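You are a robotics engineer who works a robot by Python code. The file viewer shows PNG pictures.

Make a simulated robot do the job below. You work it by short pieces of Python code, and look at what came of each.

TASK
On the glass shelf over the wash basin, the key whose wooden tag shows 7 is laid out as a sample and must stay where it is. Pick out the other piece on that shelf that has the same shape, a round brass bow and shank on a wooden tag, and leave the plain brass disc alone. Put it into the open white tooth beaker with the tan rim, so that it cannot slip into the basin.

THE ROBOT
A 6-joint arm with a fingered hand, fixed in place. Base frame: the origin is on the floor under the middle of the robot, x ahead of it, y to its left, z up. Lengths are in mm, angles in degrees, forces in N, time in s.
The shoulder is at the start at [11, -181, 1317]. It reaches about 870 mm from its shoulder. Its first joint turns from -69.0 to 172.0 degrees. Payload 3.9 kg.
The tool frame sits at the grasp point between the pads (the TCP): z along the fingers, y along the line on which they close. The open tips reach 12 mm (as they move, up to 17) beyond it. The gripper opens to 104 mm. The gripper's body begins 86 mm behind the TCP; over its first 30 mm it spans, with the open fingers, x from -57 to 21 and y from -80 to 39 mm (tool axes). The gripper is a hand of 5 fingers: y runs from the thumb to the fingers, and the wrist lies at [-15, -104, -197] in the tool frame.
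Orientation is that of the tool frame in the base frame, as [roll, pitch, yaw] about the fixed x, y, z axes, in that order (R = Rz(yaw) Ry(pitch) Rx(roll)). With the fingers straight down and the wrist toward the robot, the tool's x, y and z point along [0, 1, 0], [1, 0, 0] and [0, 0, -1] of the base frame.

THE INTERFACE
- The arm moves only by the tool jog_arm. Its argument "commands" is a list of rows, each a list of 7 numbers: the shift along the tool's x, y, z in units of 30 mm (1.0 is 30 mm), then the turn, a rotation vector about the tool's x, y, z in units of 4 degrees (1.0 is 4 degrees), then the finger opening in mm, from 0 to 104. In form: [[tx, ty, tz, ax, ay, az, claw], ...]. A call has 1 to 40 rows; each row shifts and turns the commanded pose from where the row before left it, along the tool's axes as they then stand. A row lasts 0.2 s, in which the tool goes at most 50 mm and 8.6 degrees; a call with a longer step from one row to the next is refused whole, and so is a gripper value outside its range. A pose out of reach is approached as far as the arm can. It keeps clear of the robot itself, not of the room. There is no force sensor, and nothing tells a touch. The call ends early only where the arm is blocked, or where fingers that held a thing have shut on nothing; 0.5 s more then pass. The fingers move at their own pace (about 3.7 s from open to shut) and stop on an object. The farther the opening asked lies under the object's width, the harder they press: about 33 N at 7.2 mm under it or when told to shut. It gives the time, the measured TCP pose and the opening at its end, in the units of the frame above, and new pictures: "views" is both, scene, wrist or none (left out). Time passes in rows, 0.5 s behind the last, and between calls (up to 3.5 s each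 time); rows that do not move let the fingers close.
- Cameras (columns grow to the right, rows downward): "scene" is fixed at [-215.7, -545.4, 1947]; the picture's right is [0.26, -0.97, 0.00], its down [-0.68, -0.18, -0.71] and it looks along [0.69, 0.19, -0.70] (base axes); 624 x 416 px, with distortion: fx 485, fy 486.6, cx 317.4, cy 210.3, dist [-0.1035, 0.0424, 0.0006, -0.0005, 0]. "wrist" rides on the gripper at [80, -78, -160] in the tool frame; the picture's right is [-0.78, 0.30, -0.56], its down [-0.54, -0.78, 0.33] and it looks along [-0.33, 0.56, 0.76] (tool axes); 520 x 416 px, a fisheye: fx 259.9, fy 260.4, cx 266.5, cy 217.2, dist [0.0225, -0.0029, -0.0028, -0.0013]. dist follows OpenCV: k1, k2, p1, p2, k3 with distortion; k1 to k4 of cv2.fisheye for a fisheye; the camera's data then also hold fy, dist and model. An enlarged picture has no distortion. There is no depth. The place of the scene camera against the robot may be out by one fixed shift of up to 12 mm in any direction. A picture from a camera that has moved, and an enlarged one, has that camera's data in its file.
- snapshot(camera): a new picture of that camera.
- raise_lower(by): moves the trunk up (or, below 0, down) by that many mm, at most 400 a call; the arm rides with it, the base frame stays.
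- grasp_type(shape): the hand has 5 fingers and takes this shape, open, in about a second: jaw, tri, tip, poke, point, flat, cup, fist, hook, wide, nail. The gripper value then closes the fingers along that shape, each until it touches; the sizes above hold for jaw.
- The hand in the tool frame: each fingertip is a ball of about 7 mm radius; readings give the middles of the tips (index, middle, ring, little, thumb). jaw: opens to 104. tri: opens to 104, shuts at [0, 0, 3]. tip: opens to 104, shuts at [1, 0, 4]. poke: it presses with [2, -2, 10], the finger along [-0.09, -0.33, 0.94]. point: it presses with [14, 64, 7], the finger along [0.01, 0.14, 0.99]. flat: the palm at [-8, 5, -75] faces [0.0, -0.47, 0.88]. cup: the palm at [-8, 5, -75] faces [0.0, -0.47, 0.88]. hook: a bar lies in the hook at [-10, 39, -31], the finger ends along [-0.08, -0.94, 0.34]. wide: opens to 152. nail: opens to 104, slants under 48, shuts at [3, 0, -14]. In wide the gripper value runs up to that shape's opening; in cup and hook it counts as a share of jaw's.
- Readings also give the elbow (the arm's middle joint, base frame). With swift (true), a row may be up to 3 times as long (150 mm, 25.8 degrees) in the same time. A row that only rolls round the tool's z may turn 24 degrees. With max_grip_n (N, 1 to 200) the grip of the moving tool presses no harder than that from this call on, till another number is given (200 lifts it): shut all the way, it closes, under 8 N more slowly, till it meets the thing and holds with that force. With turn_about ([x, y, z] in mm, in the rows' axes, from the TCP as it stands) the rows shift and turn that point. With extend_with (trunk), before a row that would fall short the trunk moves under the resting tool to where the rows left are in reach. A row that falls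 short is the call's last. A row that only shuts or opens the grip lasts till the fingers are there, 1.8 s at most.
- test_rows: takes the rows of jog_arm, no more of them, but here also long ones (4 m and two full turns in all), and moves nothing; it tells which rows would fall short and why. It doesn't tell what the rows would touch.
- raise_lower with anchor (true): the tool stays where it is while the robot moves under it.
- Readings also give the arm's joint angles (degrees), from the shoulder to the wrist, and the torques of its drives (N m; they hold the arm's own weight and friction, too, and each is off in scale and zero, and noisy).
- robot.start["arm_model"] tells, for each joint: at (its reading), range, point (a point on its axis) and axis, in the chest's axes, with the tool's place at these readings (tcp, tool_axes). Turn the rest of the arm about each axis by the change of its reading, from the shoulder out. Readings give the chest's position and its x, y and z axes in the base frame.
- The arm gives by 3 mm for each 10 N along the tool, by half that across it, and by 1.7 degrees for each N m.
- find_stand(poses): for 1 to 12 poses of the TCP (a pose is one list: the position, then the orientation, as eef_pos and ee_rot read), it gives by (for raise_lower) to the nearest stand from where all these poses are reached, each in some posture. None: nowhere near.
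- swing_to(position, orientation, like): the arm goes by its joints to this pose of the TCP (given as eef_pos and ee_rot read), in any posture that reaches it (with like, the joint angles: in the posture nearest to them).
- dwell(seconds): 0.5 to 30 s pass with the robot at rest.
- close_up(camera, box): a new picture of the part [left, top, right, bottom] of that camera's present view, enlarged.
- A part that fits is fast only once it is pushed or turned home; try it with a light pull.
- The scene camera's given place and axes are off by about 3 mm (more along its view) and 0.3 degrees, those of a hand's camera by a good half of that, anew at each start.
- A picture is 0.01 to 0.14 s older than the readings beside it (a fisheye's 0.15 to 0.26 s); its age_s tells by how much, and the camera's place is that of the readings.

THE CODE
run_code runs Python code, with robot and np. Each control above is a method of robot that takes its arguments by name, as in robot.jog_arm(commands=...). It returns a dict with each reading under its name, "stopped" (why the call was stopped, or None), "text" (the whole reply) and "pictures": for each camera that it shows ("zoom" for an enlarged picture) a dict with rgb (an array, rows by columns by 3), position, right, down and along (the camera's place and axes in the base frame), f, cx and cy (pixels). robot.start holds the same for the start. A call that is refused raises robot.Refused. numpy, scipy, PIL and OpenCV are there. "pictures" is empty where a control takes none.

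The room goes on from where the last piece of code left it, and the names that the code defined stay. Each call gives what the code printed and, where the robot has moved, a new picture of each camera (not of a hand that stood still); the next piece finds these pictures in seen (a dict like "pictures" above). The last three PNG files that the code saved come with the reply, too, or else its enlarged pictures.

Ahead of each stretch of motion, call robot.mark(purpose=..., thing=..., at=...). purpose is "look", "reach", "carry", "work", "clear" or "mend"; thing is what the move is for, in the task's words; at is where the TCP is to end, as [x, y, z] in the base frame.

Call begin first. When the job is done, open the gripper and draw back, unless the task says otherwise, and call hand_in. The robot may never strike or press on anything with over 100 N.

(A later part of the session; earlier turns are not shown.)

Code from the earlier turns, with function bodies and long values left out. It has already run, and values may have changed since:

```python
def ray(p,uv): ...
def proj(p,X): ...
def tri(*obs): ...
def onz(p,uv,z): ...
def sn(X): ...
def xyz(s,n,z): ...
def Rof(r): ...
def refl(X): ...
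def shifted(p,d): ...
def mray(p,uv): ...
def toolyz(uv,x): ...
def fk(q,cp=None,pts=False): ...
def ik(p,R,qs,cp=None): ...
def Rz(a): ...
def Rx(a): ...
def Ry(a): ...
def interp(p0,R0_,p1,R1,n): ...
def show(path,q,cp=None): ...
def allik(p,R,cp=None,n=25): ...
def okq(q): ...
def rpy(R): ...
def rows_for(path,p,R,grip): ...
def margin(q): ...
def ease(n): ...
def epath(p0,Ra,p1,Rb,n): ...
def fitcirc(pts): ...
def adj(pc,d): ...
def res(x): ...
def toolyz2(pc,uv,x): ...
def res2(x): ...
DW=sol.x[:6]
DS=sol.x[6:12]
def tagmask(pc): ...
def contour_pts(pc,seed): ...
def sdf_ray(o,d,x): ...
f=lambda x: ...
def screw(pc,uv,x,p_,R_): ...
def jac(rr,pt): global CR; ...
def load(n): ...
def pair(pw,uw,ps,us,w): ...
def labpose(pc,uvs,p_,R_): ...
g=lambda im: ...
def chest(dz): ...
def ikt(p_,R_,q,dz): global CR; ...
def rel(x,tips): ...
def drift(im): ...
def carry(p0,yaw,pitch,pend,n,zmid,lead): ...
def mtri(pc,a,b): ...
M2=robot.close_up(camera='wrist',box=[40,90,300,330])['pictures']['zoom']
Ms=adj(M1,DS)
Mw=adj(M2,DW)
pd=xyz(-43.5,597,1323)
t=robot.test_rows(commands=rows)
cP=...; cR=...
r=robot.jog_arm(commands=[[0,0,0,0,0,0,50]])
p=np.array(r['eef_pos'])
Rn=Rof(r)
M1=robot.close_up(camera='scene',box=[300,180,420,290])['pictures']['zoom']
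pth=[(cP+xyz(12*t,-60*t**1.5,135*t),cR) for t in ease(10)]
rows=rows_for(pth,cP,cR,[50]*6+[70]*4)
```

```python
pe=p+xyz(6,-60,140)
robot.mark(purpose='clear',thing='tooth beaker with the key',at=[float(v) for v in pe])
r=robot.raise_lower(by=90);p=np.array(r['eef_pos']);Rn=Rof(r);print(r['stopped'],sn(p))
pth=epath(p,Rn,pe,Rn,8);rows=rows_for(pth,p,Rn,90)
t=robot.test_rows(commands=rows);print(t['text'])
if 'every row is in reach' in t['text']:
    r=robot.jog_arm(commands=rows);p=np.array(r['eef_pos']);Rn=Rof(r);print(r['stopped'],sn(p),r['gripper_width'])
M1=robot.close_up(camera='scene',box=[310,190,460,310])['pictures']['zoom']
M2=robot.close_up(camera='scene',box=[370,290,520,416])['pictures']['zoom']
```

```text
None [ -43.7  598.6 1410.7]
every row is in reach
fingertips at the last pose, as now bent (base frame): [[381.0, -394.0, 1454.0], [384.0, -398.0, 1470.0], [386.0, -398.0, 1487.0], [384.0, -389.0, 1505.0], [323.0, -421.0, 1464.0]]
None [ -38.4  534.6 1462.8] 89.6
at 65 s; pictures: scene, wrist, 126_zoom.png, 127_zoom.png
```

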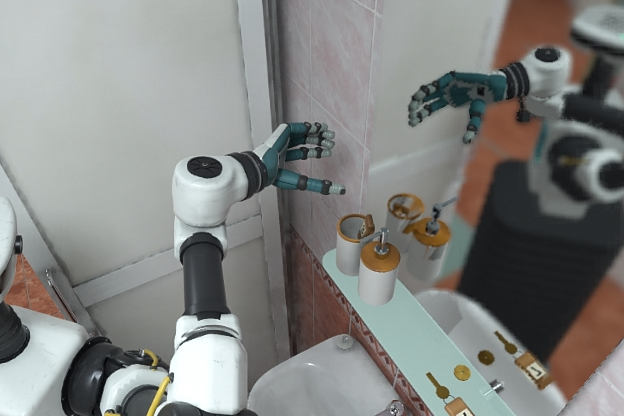

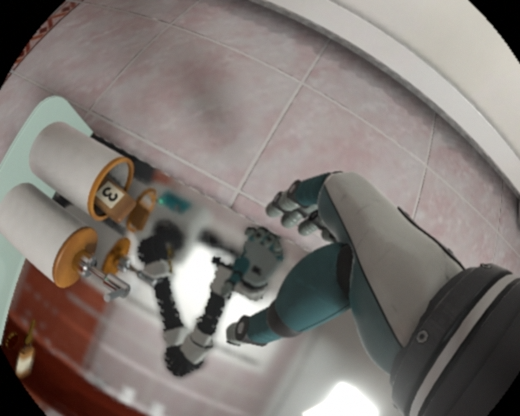

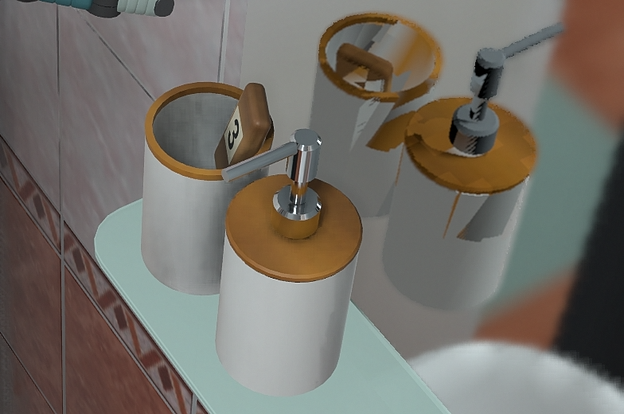

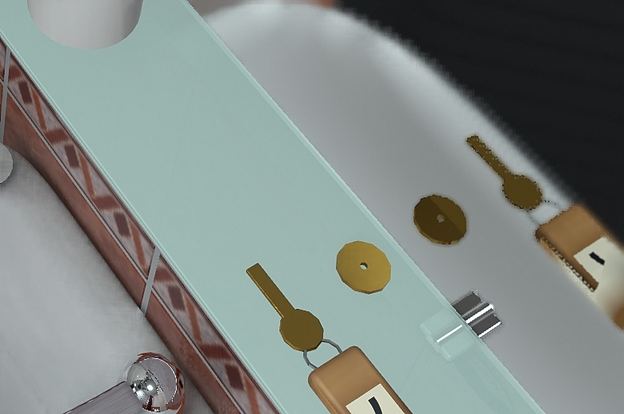

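Request:
hand_in()

```text
Handed in.
```

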